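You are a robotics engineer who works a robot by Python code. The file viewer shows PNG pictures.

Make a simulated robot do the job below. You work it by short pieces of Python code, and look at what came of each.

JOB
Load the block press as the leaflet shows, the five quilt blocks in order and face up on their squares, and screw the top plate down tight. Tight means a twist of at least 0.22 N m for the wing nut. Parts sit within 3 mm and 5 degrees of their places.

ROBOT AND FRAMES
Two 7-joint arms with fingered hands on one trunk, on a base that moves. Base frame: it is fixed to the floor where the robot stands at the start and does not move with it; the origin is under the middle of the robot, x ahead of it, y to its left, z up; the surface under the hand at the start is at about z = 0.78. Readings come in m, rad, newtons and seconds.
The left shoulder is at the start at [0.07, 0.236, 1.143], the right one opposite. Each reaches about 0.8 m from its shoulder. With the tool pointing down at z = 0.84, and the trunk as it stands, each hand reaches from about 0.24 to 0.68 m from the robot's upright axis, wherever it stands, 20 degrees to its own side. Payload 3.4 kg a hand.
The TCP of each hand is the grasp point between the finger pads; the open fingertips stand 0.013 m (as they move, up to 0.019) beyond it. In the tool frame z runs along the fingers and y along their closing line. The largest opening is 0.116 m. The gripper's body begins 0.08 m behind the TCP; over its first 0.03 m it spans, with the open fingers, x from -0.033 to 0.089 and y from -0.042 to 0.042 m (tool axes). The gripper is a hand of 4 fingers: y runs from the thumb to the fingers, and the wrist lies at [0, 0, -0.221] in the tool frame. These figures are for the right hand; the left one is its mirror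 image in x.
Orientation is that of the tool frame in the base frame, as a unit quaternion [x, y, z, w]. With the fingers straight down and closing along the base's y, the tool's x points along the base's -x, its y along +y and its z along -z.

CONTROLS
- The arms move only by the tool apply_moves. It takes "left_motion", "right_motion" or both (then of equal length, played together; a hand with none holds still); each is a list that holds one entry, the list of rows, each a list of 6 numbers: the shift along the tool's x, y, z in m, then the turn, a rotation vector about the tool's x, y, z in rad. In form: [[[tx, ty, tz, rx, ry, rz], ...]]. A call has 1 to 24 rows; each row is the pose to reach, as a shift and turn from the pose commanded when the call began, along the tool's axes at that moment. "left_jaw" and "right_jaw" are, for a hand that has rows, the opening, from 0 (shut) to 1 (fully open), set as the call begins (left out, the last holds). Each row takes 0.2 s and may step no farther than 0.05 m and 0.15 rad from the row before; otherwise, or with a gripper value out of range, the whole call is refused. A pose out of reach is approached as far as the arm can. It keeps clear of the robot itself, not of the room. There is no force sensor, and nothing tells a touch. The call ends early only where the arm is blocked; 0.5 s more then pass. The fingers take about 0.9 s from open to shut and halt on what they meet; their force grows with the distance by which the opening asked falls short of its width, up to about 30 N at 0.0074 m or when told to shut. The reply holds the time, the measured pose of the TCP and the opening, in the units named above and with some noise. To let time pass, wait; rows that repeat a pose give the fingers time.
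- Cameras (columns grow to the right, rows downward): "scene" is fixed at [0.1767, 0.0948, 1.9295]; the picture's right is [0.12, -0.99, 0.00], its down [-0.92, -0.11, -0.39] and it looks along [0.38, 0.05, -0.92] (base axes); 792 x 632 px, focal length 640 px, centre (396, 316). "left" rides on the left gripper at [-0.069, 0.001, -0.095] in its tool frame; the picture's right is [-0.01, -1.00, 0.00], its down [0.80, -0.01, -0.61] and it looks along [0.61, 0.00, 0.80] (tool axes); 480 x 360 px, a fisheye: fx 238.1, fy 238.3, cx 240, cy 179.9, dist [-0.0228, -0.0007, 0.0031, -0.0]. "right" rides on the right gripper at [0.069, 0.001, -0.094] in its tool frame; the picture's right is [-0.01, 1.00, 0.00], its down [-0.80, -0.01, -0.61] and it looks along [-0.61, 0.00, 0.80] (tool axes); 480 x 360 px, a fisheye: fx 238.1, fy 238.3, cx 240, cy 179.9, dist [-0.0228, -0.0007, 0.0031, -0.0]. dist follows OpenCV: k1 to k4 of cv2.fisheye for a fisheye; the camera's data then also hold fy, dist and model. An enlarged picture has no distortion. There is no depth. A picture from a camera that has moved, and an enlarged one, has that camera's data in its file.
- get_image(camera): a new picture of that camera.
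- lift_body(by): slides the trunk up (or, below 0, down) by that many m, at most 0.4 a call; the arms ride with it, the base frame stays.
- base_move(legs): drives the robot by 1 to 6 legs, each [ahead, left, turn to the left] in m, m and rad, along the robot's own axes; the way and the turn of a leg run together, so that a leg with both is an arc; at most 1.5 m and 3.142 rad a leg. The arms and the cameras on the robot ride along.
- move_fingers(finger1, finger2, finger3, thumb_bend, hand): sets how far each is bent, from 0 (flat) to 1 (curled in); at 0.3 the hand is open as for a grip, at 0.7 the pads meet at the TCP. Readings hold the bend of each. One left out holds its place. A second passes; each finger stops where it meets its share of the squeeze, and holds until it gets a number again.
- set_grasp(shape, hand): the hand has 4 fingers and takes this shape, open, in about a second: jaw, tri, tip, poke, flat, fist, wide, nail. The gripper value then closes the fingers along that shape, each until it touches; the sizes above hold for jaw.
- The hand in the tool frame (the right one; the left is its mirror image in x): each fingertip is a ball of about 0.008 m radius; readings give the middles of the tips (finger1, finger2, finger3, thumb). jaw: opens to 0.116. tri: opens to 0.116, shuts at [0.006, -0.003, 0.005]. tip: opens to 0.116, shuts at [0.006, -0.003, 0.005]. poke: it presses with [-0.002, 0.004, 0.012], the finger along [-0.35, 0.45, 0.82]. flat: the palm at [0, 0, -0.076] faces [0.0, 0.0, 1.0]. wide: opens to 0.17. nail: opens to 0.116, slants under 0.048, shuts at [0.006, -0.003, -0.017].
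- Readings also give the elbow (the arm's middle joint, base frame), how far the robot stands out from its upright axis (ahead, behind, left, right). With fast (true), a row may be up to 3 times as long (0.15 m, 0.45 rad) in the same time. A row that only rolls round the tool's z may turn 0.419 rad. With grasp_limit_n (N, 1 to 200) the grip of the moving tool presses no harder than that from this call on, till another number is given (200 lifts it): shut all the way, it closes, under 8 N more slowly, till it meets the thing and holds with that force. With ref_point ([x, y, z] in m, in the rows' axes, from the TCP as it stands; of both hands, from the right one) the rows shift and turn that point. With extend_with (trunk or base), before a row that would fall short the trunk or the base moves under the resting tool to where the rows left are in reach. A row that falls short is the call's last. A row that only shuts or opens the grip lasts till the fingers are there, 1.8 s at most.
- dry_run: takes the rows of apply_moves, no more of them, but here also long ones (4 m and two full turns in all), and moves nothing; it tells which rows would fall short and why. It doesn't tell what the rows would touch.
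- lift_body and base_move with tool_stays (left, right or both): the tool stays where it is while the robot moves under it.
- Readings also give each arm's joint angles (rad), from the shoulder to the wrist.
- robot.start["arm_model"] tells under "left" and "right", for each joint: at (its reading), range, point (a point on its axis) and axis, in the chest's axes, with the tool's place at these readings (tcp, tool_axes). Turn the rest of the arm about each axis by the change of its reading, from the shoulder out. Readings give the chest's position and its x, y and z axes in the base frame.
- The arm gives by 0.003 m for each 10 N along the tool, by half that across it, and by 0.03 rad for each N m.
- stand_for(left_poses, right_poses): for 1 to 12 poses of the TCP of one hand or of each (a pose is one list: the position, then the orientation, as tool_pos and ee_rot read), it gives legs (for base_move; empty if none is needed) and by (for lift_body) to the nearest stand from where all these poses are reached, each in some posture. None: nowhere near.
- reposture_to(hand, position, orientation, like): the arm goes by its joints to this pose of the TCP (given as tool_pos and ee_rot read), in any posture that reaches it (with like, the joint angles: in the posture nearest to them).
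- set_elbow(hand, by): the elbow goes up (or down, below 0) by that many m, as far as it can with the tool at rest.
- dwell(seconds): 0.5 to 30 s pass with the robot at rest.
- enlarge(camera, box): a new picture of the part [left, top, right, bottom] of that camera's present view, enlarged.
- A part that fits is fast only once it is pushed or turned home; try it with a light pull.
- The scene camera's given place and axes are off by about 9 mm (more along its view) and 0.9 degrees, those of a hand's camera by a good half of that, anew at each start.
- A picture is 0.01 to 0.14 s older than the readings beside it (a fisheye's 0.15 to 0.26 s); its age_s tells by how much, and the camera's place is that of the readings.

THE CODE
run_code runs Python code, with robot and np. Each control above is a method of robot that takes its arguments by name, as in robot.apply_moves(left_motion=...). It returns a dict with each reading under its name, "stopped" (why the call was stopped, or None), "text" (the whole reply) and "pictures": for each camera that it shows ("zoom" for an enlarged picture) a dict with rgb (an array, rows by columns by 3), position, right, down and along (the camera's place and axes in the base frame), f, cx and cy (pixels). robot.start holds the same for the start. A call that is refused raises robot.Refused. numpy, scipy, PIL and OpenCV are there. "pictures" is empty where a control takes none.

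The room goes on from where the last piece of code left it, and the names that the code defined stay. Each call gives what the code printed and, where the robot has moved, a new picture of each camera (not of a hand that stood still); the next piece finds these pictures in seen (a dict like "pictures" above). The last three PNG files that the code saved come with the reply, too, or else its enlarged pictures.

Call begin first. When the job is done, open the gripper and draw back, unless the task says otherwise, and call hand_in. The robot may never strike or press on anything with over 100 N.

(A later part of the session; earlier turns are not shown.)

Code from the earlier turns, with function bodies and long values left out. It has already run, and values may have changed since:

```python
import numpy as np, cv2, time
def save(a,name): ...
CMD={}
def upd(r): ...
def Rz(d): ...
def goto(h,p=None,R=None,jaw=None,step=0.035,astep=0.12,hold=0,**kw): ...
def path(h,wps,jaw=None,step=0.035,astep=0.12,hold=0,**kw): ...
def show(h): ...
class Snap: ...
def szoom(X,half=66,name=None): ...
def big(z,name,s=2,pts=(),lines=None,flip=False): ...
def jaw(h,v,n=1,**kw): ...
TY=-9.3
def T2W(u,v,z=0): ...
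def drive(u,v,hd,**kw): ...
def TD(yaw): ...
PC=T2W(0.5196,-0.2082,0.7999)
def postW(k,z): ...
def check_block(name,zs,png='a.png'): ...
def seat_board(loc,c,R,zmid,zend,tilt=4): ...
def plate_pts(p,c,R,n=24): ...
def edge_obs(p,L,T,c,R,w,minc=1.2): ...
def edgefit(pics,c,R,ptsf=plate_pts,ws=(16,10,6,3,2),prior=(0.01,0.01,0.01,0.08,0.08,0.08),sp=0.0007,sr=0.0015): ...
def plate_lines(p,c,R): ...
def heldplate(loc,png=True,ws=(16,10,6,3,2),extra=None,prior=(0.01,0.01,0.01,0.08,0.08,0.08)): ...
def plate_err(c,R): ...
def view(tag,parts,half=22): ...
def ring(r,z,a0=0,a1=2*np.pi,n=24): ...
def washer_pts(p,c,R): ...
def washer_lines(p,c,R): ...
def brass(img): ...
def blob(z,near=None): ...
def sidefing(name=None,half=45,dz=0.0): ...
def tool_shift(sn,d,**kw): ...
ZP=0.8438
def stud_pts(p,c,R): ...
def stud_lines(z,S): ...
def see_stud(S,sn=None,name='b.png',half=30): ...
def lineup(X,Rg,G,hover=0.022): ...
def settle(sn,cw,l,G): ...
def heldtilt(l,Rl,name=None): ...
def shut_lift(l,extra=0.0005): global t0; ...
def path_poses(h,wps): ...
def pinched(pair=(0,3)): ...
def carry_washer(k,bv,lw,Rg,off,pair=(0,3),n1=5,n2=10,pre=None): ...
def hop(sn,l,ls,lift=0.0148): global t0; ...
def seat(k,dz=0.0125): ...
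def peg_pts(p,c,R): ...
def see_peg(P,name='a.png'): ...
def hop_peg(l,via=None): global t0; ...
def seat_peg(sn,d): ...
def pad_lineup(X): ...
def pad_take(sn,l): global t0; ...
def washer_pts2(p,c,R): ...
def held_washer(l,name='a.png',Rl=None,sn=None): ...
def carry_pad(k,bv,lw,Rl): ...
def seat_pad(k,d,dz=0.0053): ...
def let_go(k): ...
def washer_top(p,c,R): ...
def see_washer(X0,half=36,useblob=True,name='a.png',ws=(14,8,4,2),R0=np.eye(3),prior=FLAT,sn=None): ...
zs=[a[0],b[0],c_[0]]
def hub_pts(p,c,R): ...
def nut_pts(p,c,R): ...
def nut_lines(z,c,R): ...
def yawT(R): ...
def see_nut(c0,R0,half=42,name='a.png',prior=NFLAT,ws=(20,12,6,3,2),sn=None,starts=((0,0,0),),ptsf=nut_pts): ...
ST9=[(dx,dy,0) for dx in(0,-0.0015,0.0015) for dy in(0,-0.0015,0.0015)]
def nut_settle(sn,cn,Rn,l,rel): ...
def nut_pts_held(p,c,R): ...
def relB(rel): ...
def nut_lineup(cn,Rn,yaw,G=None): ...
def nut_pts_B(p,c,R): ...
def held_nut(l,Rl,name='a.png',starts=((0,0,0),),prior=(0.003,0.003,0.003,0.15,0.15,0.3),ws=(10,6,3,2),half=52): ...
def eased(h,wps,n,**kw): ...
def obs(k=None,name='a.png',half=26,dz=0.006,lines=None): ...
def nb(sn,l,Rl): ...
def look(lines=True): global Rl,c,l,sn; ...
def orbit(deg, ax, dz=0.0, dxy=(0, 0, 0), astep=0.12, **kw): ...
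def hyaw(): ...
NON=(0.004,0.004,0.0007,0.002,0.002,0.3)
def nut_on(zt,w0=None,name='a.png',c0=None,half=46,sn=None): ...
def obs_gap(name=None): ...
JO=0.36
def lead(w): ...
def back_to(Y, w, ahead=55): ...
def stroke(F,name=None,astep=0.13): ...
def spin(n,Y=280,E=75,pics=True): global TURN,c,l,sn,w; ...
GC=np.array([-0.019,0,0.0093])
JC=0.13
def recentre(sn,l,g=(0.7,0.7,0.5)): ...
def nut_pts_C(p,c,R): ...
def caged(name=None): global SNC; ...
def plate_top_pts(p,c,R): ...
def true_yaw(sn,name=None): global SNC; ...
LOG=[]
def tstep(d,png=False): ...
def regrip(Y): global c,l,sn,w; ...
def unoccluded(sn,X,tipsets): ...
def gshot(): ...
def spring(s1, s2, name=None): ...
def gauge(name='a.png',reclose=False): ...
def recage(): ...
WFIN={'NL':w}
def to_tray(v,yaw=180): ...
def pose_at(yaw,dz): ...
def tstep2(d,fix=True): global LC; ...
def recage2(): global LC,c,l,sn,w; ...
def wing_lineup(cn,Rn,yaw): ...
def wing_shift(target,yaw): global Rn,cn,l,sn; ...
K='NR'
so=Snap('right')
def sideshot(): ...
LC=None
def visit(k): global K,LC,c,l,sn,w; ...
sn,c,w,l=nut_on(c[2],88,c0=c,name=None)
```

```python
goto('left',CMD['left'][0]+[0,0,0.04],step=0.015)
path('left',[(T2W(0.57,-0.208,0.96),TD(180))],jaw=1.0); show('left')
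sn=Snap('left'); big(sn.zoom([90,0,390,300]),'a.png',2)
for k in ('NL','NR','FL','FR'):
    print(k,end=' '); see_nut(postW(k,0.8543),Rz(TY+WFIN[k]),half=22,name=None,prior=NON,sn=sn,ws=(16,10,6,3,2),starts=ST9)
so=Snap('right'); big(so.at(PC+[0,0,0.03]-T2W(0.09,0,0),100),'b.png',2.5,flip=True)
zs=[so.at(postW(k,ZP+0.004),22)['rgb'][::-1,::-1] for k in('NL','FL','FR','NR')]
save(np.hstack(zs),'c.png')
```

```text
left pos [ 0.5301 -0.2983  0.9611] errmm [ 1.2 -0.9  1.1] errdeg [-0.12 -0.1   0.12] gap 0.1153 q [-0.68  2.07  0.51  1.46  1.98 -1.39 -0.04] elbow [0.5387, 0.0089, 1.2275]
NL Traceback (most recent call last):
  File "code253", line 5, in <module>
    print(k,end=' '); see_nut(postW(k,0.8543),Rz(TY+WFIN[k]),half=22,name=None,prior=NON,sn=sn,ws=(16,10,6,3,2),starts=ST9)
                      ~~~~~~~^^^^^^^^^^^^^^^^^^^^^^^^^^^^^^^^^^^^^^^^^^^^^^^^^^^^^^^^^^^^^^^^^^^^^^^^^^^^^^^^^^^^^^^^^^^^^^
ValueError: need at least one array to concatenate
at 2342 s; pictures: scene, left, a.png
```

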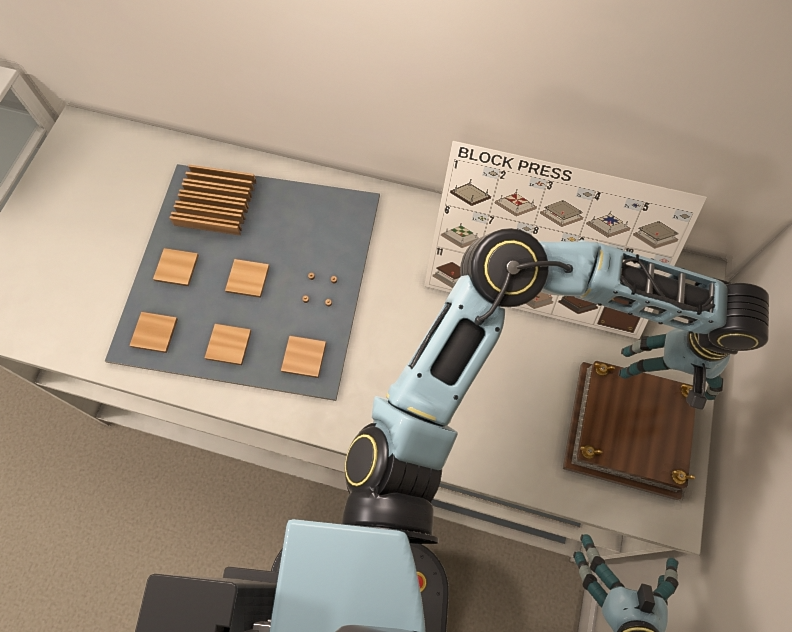

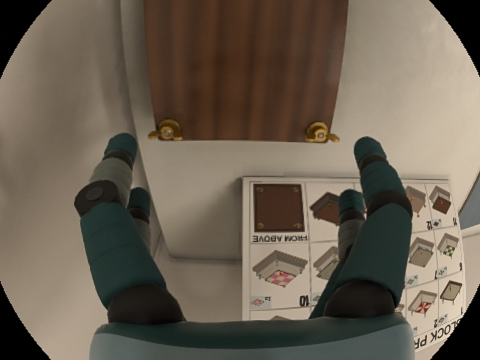

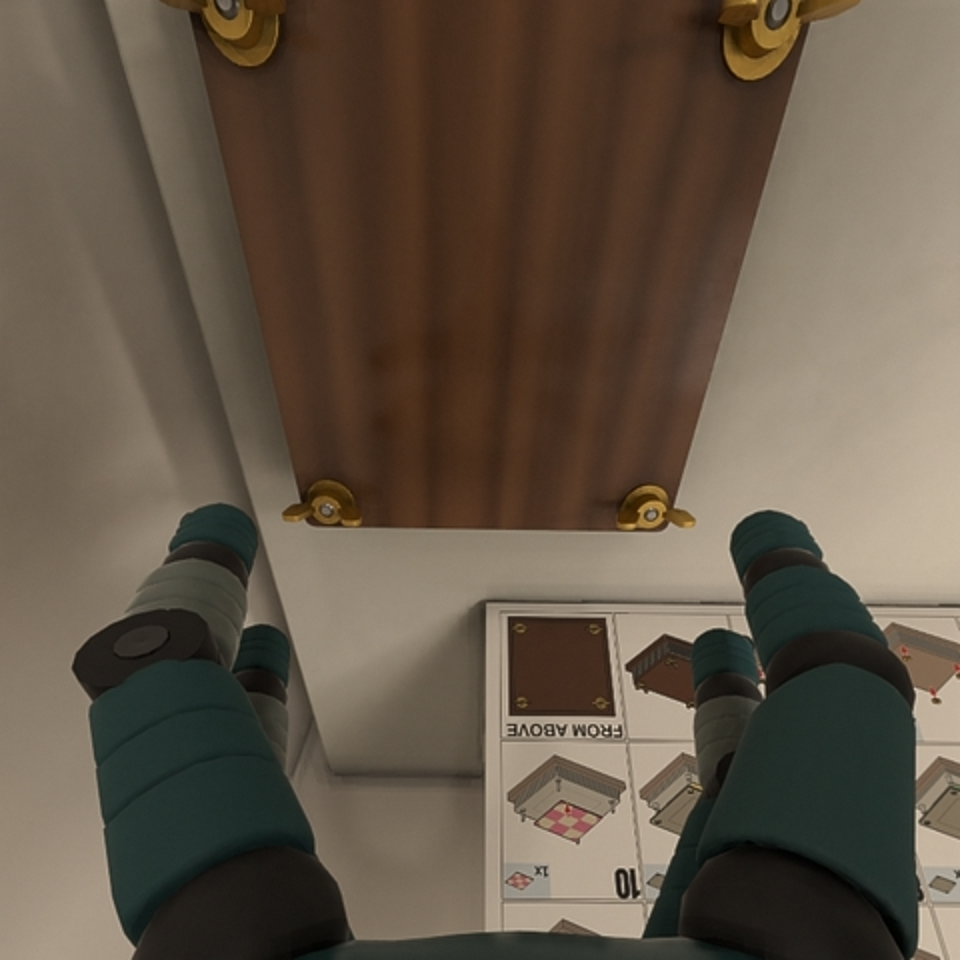

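```python
path('left',[(T2W(0.50,-0.16,0.99),TD(180))]); show('left')
sn=Snap('left'); big(sn.zoom([110,0,370,260]),'a.png',2)
so=Snap('right'); big(so.at(PC+[0,0,0.03]-T2W(0.09,0,0),100),'b.png',2.5,flip=True)
path('left',[(T2W(0.50,0.02,1.0),TD(180))]); show('left')
z=szoom if False else None
r=robot.enlarge(camera='scene',box=[400,120,760,520]); save(r['pictures']['zoom']['rgb'],'c.png')
```

```text
left pos [ 0.469  -0.2388  0.9905] errmm [ 1.4 -0.1  0.5] errdeg [-0.12 -0.1   0.01] gap 0.1153 q [-0.38  1.91  0.44  1.85  1.88 -1.52  0.24] elbow [0.5595, 0.0577, 1.2185]
left pos [ 0.4989 -0.0595  0.9998] errmm [ 2.2  1.6 -0.2] errdeg [-0.1   0.12  0.01] gap 0.1153 q [-1.1   1.09  1.58  2.36  1.73 -2.02  0.18] elbow [0.5588, 0.2093, 1.0851]
at 2345 s; pictures: scene, left, a.png, b.png, c.png
```

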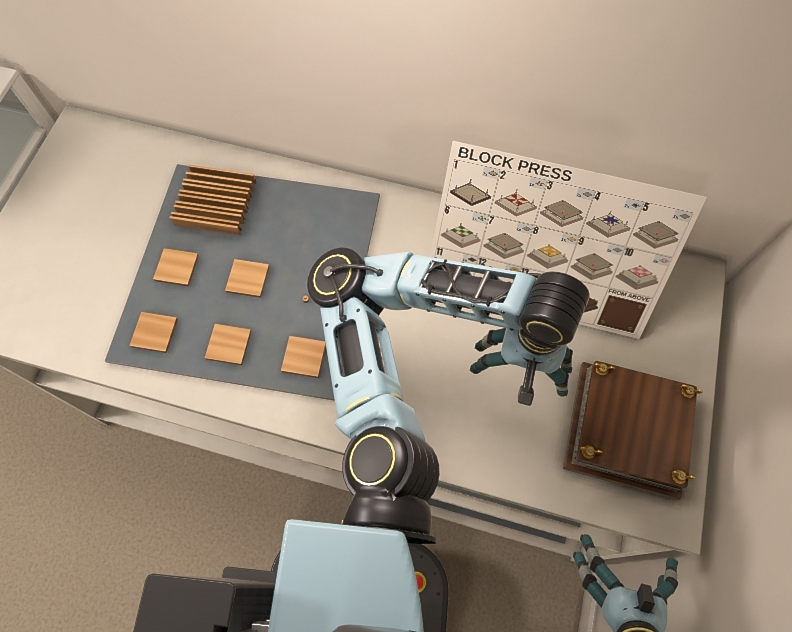

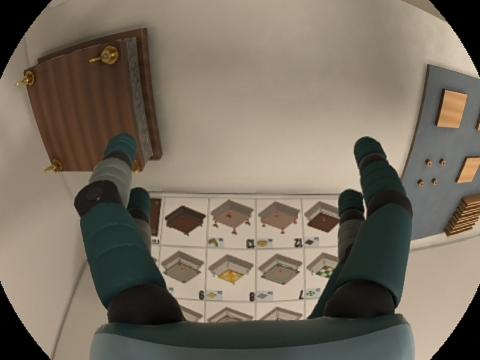

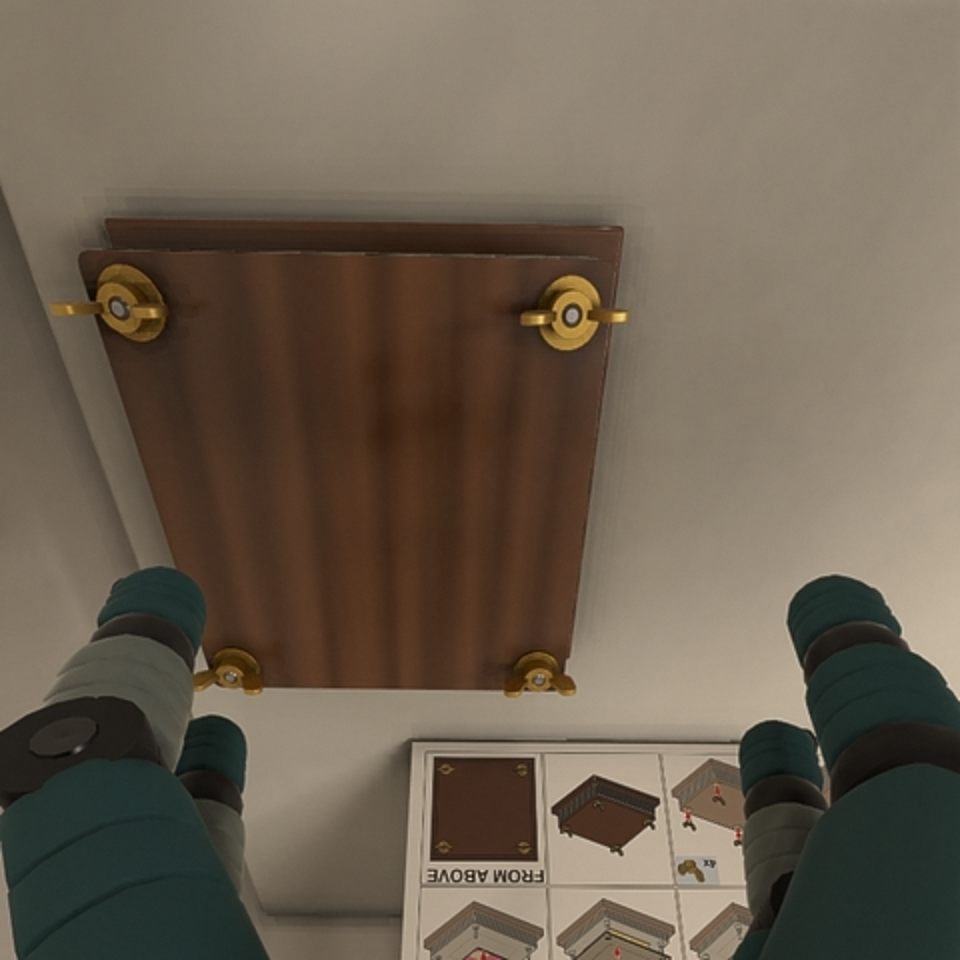

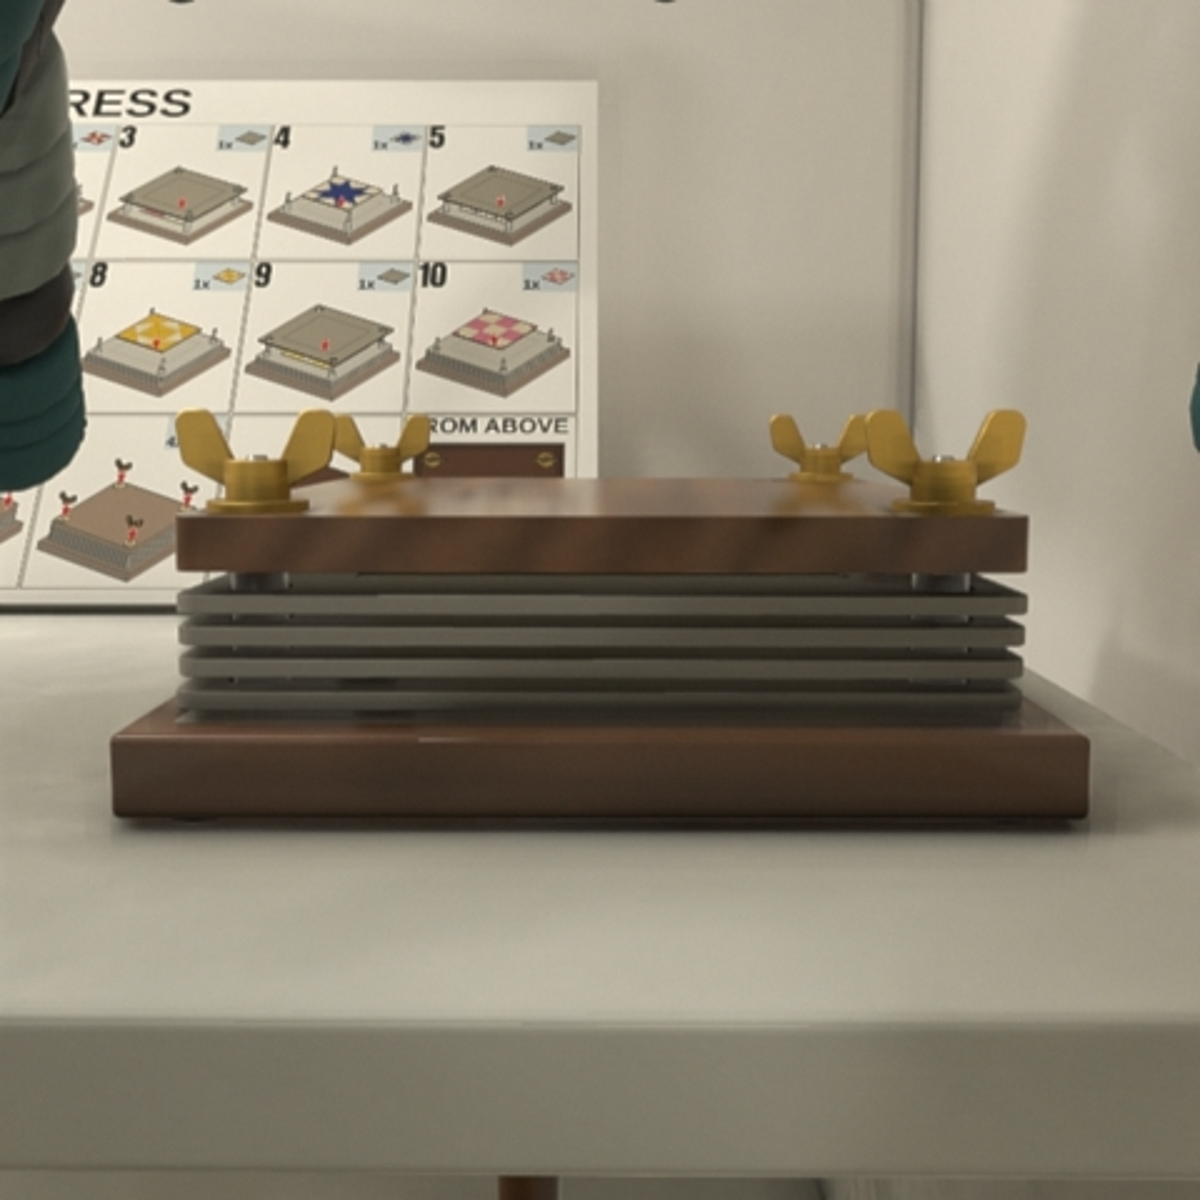

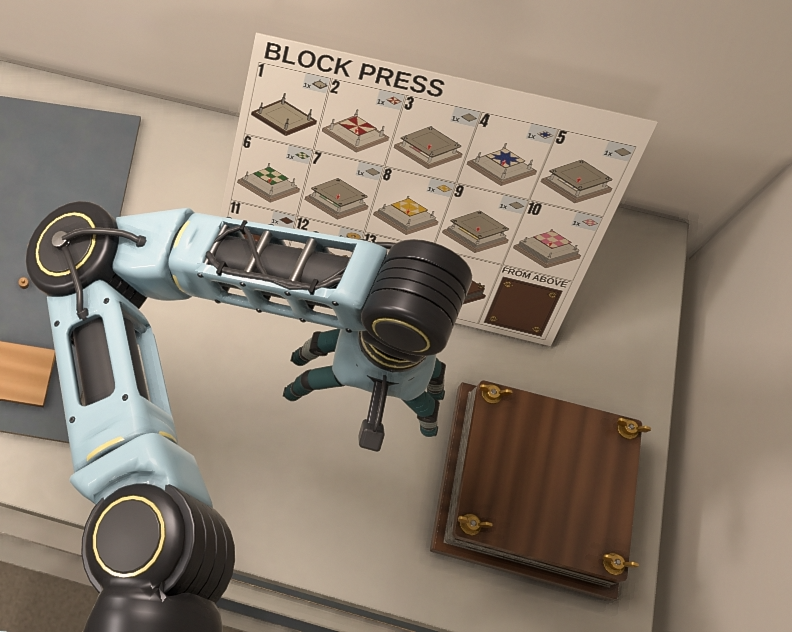

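```python
so=Snap('right'); z=so.at(postW('NL',0.816)+T2W(-0.015,-0.015,0),34)
g=np.clip((z['rgb'][::-1,::-1]/255.)**0.6*255,0,255).astype(np.uint8); save(cv2.resize(g,None,fx=2,fy=2,interpolation=cv2.INTER_CUBIC),'a.png')
drive(-0.06,0.42,-80)
upd(robot.dwell(seconds=3)); show('left'); show('right')
r=robot.enlarge(camera='scene',box=[400,120,760,520]); save(r['pictures']['zoom']['rgb'],'c.png')
save(robot.start['pictures']['scene']['rgb'],'b.png')
```

```text
base T [ -0.0589   0.4215 -80.2588] out [0.522, 0.263, 0.553, 0.331]
left pos [0.4374 0.1816 0.9992] errmm [-1.2  2.7  0.6] errdeg [-0.13 -0.22 -0.11] gap 0.1153 q [-1.1   1.1   1.58  2.36  1.73 -2.02  0.18] elbow [0.497, 0.4488, 1.089]
right pos [ 0.1889 -0.0131  0.8529] errmm [-0.9  2.8  0.7] errdeg [-0.09  0.01  0.21] gap 0.1159 q [ 1.09  0.24 -1.44  1.6  -1.94  0.76  1.45] elbow [-0.2652, 0.11, 1.0101]
at 2351 s; pictures: scene, right, left, a.png, c.png, b.png
```

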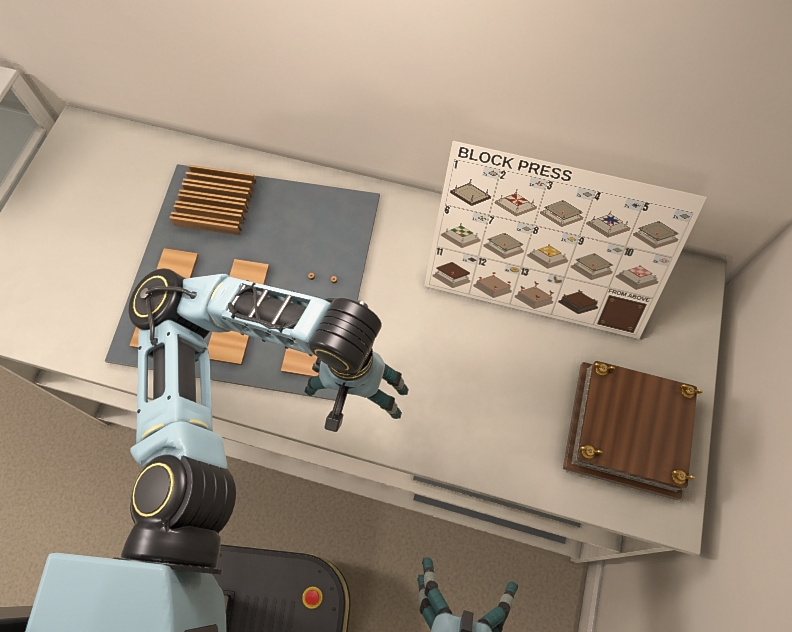

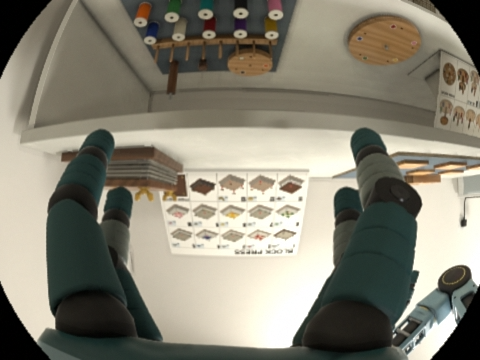

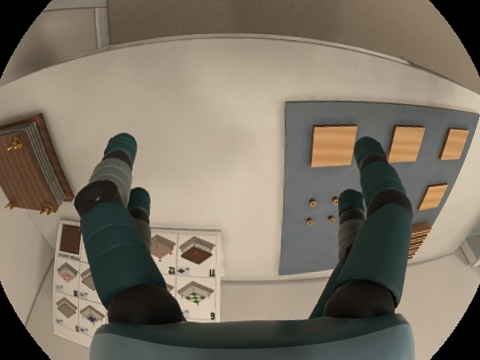

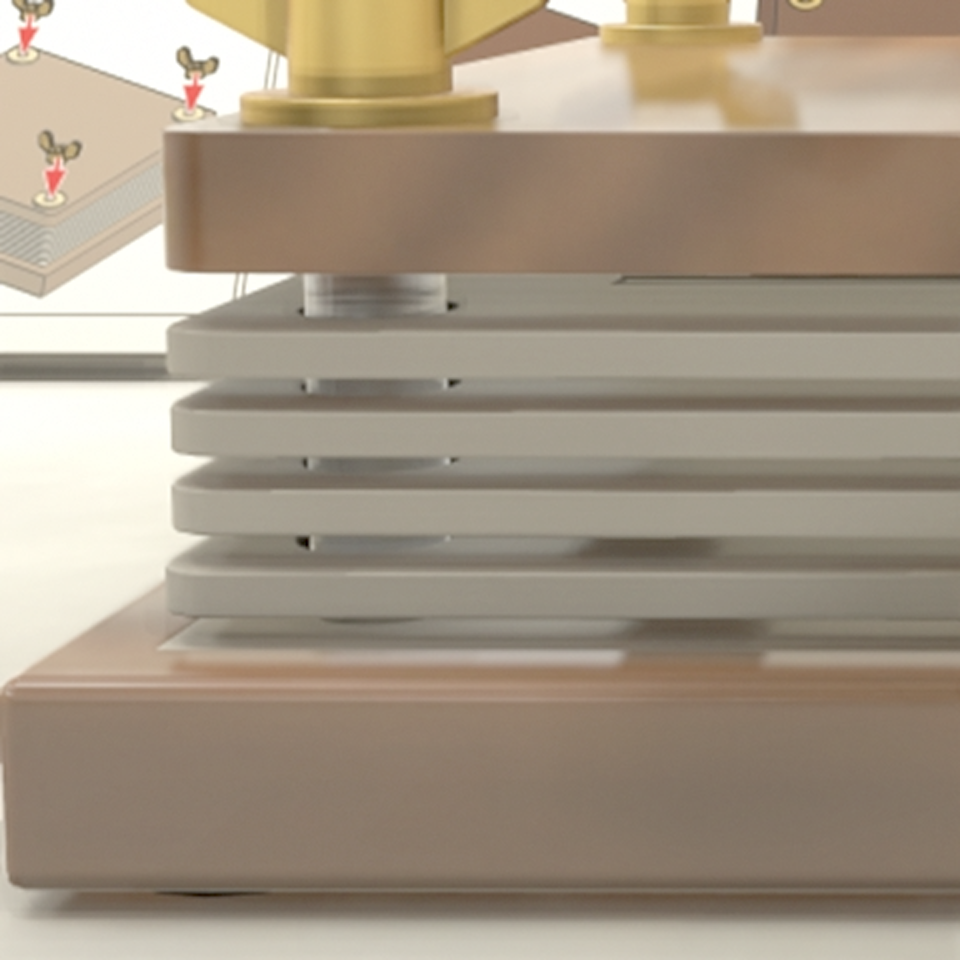

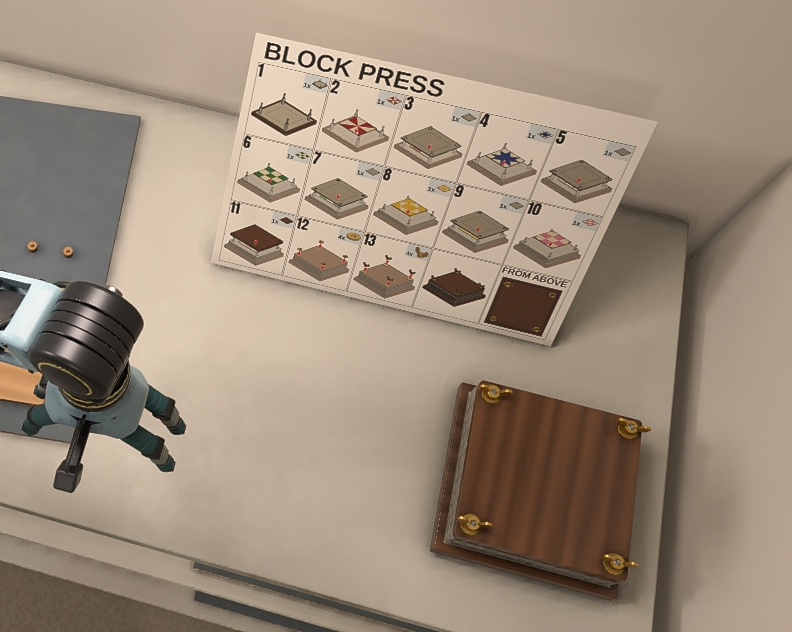

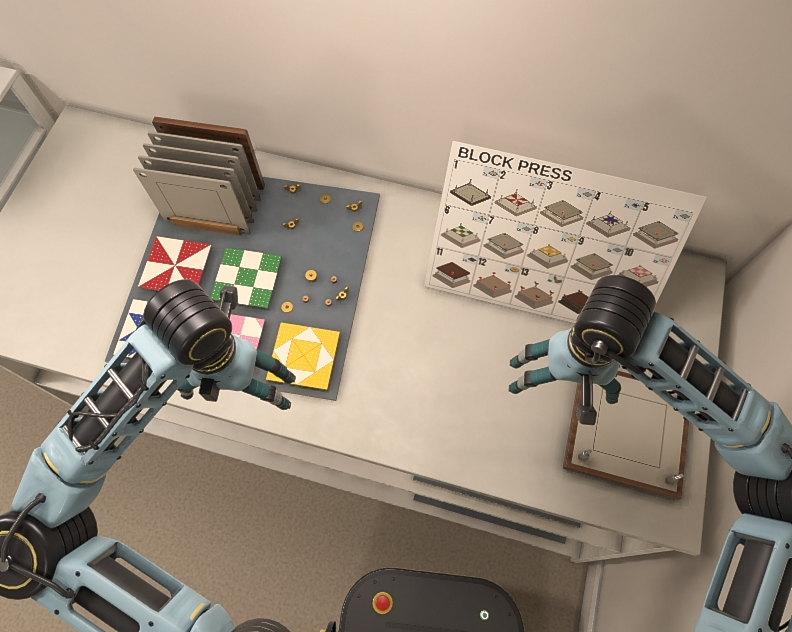

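Request:
hand_in()

```text
Handed in.
```

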